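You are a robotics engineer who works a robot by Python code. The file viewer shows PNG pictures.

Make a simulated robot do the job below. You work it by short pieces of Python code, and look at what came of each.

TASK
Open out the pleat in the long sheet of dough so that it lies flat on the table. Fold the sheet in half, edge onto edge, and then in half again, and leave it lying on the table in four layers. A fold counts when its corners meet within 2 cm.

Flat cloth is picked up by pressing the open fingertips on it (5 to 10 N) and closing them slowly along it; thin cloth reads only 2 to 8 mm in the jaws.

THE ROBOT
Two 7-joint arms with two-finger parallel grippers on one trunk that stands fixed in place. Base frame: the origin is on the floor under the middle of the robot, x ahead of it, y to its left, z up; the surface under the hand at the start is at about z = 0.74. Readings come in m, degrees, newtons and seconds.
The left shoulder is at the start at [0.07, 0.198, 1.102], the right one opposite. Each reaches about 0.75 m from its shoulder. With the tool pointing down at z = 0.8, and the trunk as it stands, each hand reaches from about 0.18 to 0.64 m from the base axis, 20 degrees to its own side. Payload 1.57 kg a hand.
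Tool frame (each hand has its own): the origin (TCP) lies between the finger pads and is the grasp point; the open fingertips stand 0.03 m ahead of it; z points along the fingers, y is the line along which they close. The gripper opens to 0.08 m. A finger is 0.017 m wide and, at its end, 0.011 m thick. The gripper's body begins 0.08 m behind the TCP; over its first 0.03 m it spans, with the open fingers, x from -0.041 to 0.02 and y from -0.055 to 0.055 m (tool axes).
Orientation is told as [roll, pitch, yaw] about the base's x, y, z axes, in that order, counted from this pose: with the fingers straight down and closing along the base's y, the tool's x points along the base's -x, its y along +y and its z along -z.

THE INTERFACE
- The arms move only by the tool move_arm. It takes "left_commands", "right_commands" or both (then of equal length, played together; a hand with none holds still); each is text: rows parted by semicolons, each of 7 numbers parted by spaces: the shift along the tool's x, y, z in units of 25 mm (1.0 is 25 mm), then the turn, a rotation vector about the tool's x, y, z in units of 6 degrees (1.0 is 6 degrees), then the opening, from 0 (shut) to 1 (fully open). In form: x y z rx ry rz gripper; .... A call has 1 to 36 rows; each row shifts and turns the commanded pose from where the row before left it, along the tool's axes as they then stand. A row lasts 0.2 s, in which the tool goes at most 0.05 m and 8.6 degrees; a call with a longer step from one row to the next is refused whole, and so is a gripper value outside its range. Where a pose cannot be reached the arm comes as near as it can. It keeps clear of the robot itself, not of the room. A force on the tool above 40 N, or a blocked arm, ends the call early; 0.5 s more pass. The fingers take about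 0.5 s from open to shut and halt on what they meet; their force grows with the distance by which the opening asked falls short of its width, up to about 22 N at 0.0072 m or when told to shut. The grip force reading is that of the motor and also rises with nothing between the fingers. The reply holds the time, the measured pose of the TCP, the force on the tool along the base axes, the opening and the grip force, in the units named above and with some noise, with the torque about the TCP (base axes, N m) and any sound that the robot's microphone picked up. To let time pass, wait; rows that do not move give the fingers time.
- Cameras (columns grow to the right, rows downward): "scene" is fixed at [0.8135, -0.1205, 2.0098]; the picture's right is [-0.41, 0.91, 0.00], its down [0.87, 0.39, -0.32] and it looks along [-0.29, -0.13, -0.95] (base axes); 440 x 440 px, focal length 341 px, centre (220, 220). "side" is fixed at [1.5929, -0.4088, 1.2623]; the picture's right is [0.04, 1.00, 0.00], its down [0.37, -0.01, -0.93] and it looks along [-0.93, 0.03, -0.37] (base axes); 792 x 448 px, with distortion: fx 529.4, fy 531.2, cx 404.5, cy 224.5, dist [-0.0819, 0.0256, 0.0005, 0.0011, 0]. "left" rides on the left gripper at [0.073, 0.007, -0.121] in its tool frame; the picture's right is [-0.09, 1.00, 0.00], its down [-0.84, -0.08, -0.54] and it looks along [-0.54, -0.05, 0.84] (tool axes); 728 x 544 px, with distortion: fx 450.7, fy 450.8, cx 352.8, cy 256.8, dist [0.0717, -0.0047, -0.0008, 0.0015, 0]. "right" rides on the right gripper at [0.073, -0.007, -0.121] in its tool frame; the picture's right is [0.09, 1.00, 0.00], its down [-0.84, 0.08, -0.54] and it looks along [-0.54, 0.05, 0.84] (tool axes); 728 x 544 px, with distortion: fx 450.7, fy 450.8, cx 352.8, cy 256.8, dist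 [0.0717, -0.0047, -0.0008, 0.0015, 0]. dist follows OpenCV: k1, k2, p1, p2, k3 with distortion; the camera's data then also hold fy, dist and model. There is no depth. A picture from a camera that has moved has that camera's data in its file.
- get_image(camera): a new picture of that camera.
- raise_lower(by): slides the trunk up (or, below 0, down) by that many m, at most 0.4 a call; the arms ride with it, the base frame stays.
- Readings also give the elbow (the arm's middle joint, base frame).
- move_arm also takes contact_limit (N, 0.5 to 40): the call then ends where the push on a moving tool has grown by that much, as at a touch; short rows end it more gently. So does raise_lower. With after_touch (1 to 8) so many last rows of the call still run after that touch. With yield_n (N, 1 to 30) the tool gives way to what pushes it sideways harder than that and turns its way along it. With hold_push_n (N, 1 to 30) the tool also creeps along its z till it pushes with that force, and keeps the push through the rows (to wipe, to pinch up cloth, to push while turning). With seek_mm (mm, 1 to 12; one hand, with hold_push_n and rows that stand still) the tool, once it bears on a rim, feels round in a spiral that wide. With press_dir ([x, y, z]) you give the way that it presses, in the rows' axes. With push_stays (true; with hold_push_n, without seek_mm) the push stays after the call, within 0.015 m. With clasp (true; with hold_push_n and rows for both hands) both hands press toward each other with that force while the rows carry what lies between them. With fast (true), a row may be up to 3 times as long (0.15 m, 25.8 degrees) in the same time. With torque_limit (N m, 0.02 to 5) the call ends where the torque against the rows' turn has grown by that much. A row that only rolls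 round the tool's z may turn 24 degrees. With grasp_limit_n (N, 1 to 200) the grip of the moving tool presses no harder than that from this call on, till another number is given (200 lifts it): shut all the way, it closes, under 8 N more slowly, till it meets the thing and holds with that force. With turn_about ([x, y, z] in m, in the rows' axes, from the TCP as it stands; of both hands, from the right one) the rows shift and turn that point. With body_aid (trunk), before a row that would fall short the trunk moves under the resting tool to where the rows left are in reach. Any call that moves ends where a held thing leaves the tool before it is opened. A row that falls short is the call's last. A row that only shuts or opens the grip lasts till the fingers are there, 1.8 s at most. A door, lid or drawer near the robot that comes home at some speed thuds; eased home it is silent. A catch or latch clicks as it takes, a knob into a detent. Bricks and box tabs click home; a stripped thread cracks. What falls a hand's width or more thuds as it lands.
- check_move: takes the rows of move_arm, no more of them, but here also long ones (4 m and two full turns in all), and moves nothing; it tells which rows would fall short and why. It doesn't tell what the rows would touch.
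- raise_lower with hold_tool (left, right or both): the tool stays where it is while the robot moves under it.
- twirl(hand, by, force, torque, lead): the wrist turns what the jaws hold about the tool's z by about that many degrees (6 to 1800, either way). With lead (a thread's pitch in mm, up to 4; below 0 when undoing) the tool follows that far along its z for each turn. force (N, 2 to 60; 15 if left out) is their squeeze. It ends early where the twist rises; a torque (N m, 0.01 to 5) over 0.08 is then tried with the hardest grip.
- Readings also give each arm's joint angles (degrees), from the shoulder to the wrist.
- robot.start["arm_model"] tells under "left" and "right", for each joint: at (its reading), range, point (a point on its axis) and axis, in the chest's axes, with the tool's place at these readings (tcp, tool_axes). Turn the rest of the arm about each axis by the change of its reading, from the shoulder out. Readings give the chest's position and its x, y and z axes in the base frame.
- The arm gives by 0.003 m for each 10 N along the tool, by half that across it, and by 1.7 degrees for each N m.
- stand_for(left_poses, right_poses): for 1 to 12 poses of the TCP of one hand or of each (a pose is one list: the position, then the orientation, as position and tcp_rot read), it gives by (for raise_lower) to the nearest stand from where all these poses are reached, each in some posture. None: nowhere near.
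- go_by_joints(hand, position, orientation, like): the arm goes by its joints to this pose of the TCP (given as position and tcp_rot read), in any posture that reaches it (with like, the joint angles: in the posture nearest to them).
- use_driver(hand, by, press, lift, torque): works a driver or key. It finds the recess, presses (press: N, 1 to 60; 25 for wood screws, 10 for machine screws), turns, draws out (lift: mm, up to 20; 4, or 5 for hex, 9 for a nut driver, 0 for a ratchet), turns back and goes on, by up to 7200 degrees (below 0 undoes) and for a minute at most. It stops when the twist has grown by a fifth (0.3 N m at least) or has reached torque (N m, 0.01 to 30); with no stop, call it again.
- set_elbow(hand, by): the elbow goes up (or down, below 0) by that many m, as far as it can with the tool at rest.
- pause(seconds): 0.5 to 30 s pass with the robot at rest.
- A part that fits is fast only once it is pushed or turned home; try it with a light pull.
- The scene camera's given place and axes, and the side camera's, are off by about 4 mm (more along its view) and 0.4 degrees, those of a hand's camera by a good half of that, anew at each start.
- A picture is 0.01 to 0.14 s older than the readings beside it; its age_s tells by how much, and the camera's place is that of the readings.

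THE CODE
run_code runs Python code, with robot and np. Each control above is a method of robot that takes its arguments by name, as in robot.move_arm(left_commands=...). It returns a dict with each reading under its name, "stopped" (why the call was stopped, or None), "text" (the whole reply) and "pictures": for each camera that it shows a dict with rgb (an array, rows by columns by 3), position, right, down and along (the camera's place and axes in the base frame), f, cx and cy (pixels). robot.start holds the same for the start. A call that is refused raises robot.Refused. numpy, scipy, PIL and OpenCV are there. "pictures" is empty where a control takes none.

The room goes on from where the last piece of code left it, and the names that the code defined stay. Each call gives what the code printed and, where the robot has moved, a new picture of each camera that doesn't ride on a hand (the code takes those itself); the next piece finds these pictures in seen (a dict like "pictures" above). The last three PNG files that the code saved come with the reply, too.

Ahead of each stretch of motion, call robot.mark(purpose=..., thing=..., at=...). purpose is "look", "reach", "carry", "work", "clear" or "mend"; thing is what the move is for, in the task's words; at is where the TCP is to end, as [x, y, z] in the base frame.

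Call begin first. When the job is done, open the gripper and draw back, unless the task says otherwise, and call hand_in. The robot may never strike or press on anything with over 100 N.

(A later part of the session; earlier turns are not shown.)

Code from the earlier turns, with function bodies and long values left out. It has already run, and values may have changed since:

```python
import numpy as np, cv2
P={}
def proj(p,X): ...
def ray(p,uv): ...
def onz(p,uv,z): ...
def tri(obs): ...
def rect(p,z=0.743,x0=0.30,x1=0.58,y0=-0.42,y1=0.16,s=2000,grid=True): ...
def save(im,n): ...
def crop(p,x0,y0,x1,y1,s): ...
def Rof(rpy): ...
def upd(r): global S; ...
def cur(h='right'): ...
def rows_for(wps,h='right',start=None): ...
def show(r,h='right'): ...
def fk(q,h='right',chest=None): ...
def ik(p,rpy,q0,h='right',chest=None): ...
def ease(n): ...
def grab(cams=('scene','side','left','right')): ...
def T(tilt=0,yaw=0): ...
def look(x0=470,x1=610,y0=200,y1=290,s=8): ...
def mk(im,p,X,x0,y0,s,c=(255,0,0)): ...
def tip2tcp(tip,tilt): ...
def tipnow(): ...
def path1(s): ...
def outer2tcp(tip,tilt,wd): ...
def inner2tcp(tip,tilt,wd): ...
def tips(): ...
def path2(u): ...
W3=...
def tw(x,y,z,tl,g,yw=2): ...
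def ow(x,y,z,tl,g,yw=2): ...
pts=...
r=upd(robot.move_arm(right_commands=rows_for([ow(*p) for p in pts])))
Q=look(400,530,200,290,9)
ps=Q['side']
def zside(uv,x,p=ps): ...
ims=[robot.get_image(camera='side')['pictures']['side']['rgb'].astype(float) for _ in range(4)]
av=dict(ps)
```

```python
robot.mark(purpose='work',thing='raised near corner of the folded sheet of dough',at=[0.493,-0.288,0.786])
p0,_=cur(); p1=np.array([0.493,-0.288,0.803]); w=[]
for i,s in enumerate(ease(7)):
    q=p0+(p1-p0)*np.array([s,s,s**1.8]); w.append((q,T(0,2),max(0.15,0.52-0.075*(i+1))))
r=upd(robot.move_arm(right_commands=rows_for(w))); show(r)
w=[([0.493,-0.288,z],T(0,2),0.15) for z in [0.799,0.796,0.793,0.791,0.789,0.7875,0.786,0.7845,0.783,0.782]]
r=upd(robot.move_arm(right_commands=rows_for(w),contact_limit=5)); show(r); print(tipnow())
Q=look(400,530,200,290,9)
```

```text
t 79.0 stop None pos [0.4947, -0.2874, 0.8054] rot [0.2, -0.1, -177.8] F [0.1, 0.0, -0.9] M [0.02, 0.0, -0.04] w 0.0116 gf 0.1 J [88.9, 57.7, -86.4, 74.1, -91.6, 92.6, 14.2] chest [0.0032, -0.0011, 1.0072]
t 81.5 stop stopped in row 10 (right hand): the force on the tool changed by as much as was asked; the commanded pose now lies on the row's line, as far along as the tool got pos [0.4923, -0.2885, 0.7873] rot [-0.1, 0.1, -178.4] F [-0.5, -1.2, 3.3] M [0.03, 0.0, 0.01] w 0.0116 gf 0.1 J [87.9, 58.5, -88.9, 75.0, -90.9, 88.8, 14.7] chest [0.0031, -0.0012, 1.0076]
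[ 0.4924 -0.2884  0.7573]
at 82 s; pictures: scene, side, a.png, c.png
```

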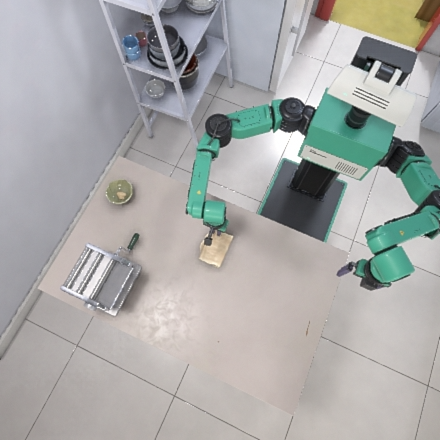

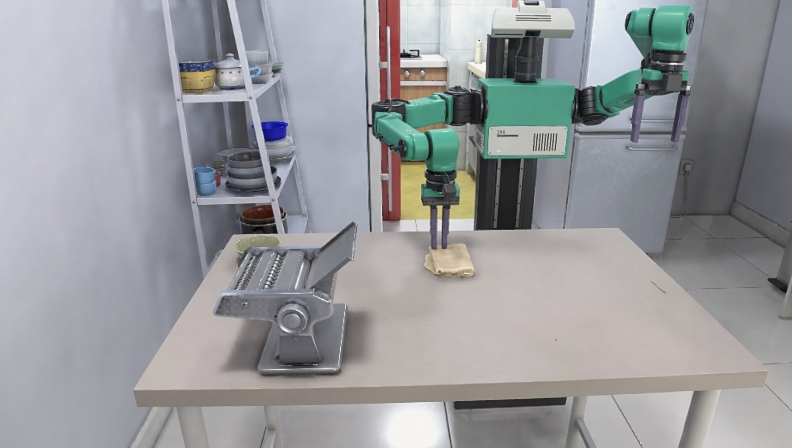

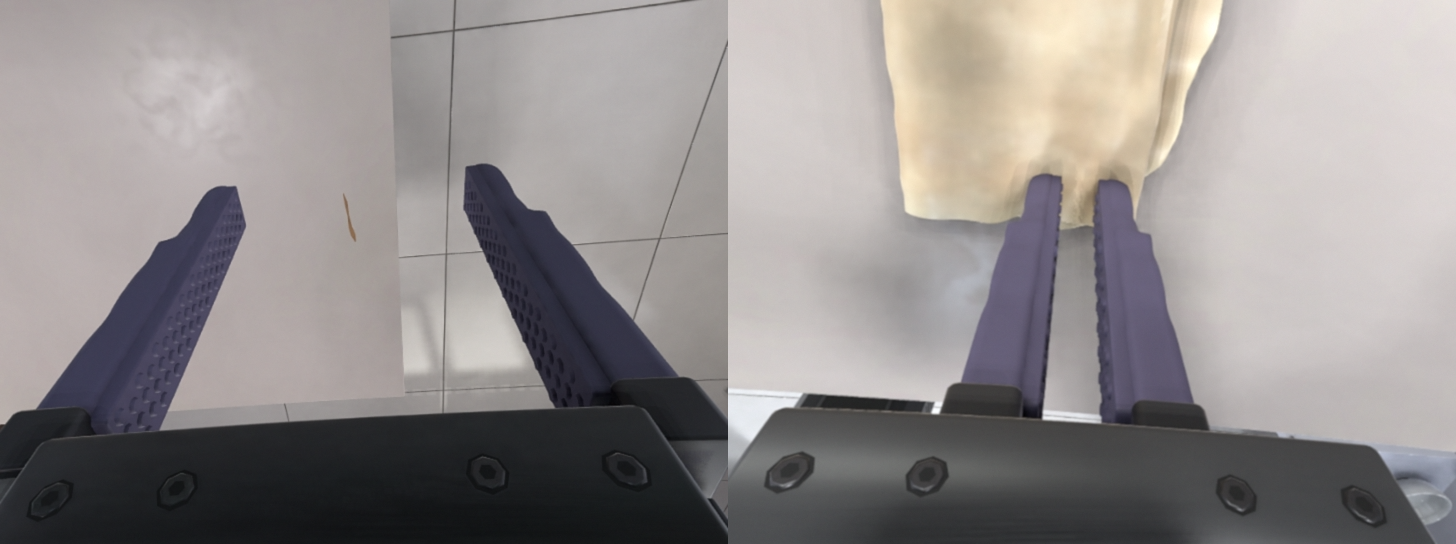

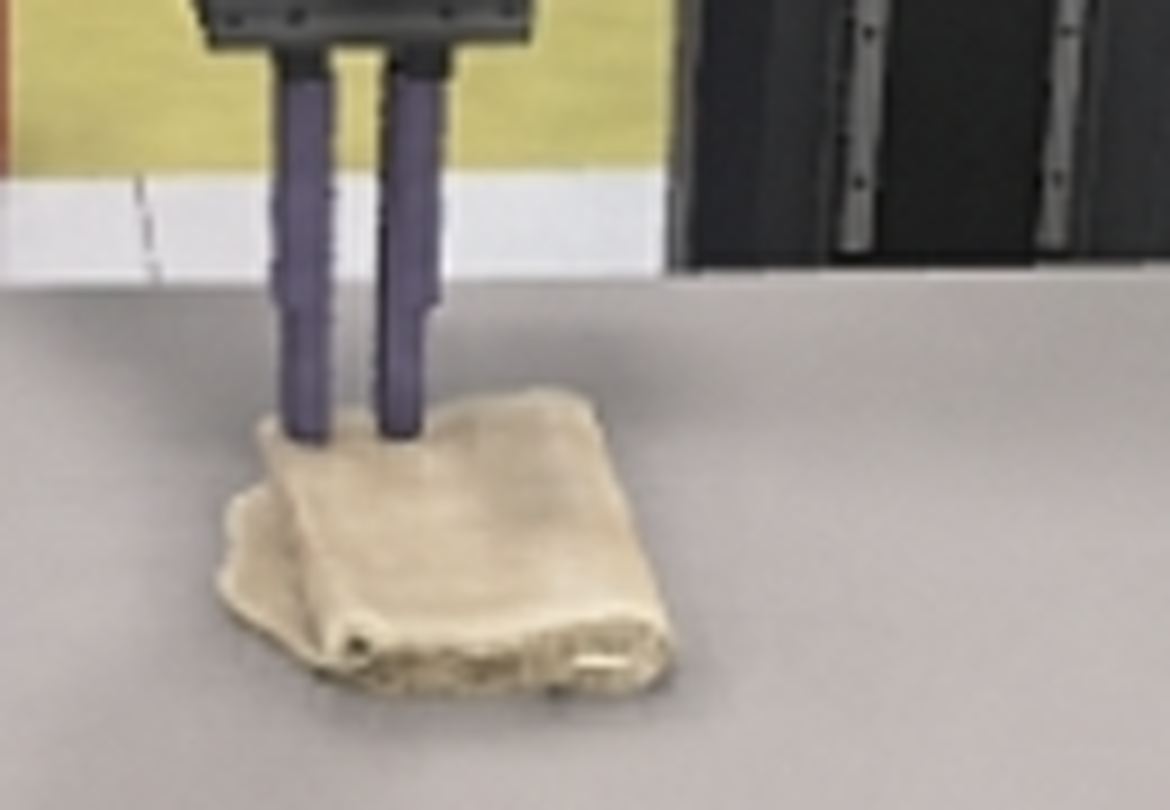

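```python
robot.mark(purpose='clear',thing='folded sheet of dough',at=[0.43,-0.30,0.94])
p0,_=cur()
w=[(p0+[0,0,0.006],T(0,2),0.15),(p0+[0,0,0.018],T(0,2),0.15)]
pa=p0+[0,0,0.018]; p1=np.array([0.43,-0.30,0.94]); n=9
for i in range(n):
    s=np.sin((i+1)/n*np.pi/2)
    w.append((pa+(p1-pa)*np.array([s**2,s**2,s]),T(0,2),min(1,0.15+0.17*(i+1))))
r=upd(robot.move_arm(right_commands=rows_for(w))); show(r)
r=upd(robot.pause(seconds=1.5))
Q=grab()
ims=[robot.get_image(camera='side')['pictures']['side']['rgb'].astype(float) for _ in range(4)]
av=dict(Q['side']); av['rgb']=np.mean(ims,0).astype(np.uint8)
save(crop(av,418,232,482,284,18),'c.png')
save(np.hstack([rect(Q['scene'],**dict(W3,z=0.755)),rect(Q['right'],**dict(W3,z=0.755))]),'b.png')
save(np.hstack([P['scene']['rgb'],Q['scene']['rgb']]),'a.png')
```

```text
t 84.1 stop None pos [0.4288, -0.2994, 0.9397] rot [-0.1, -0.1, -177.8] F [0.0, 0.4, -0.6] M [-0.01, -0.03, -0.02] w 0.0801 gf 0.1 J [103.1, 66.7, -80.1, 85.5, -86.3, 112.2, 17.7] chest [0.0034, -0.0015, 1.0076]
at 86 s; pictures: scene, side, c.png, b.png, a.png
```

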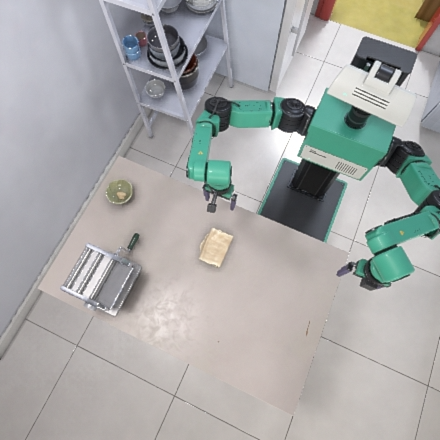

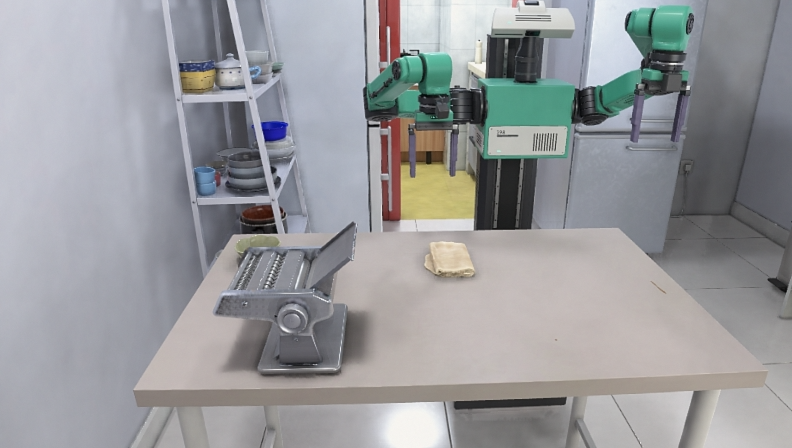

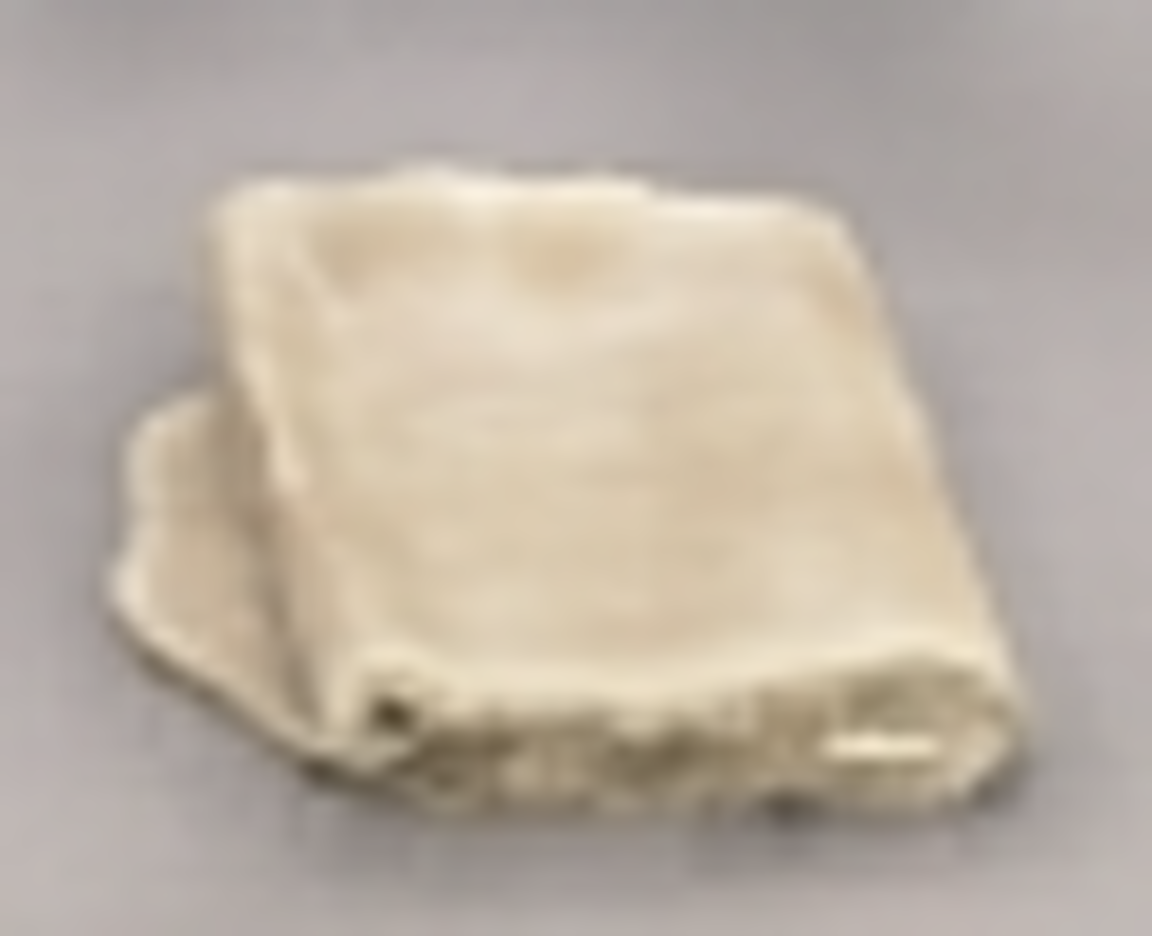

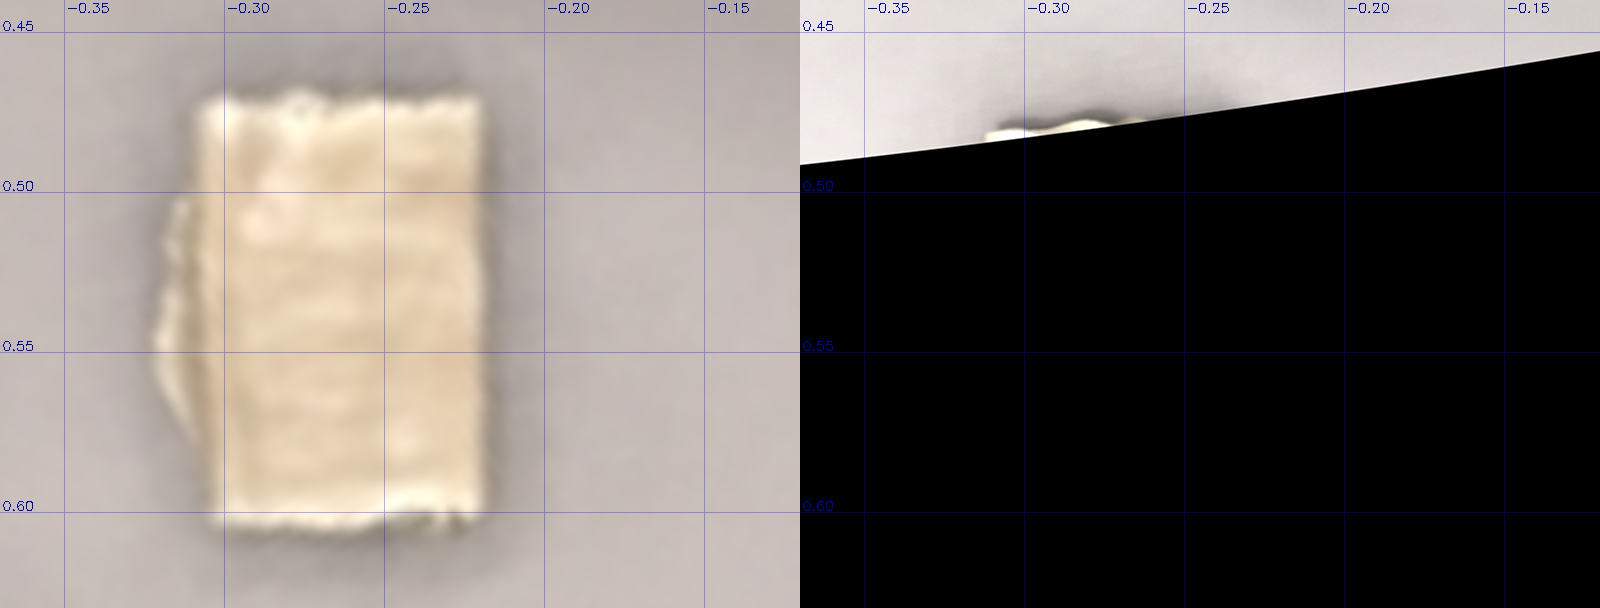

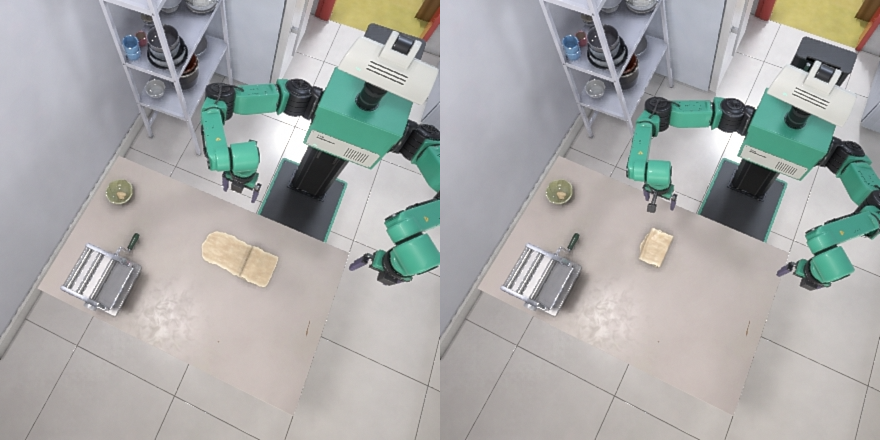

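Request:
hand_in()

```text
Handed in.
```

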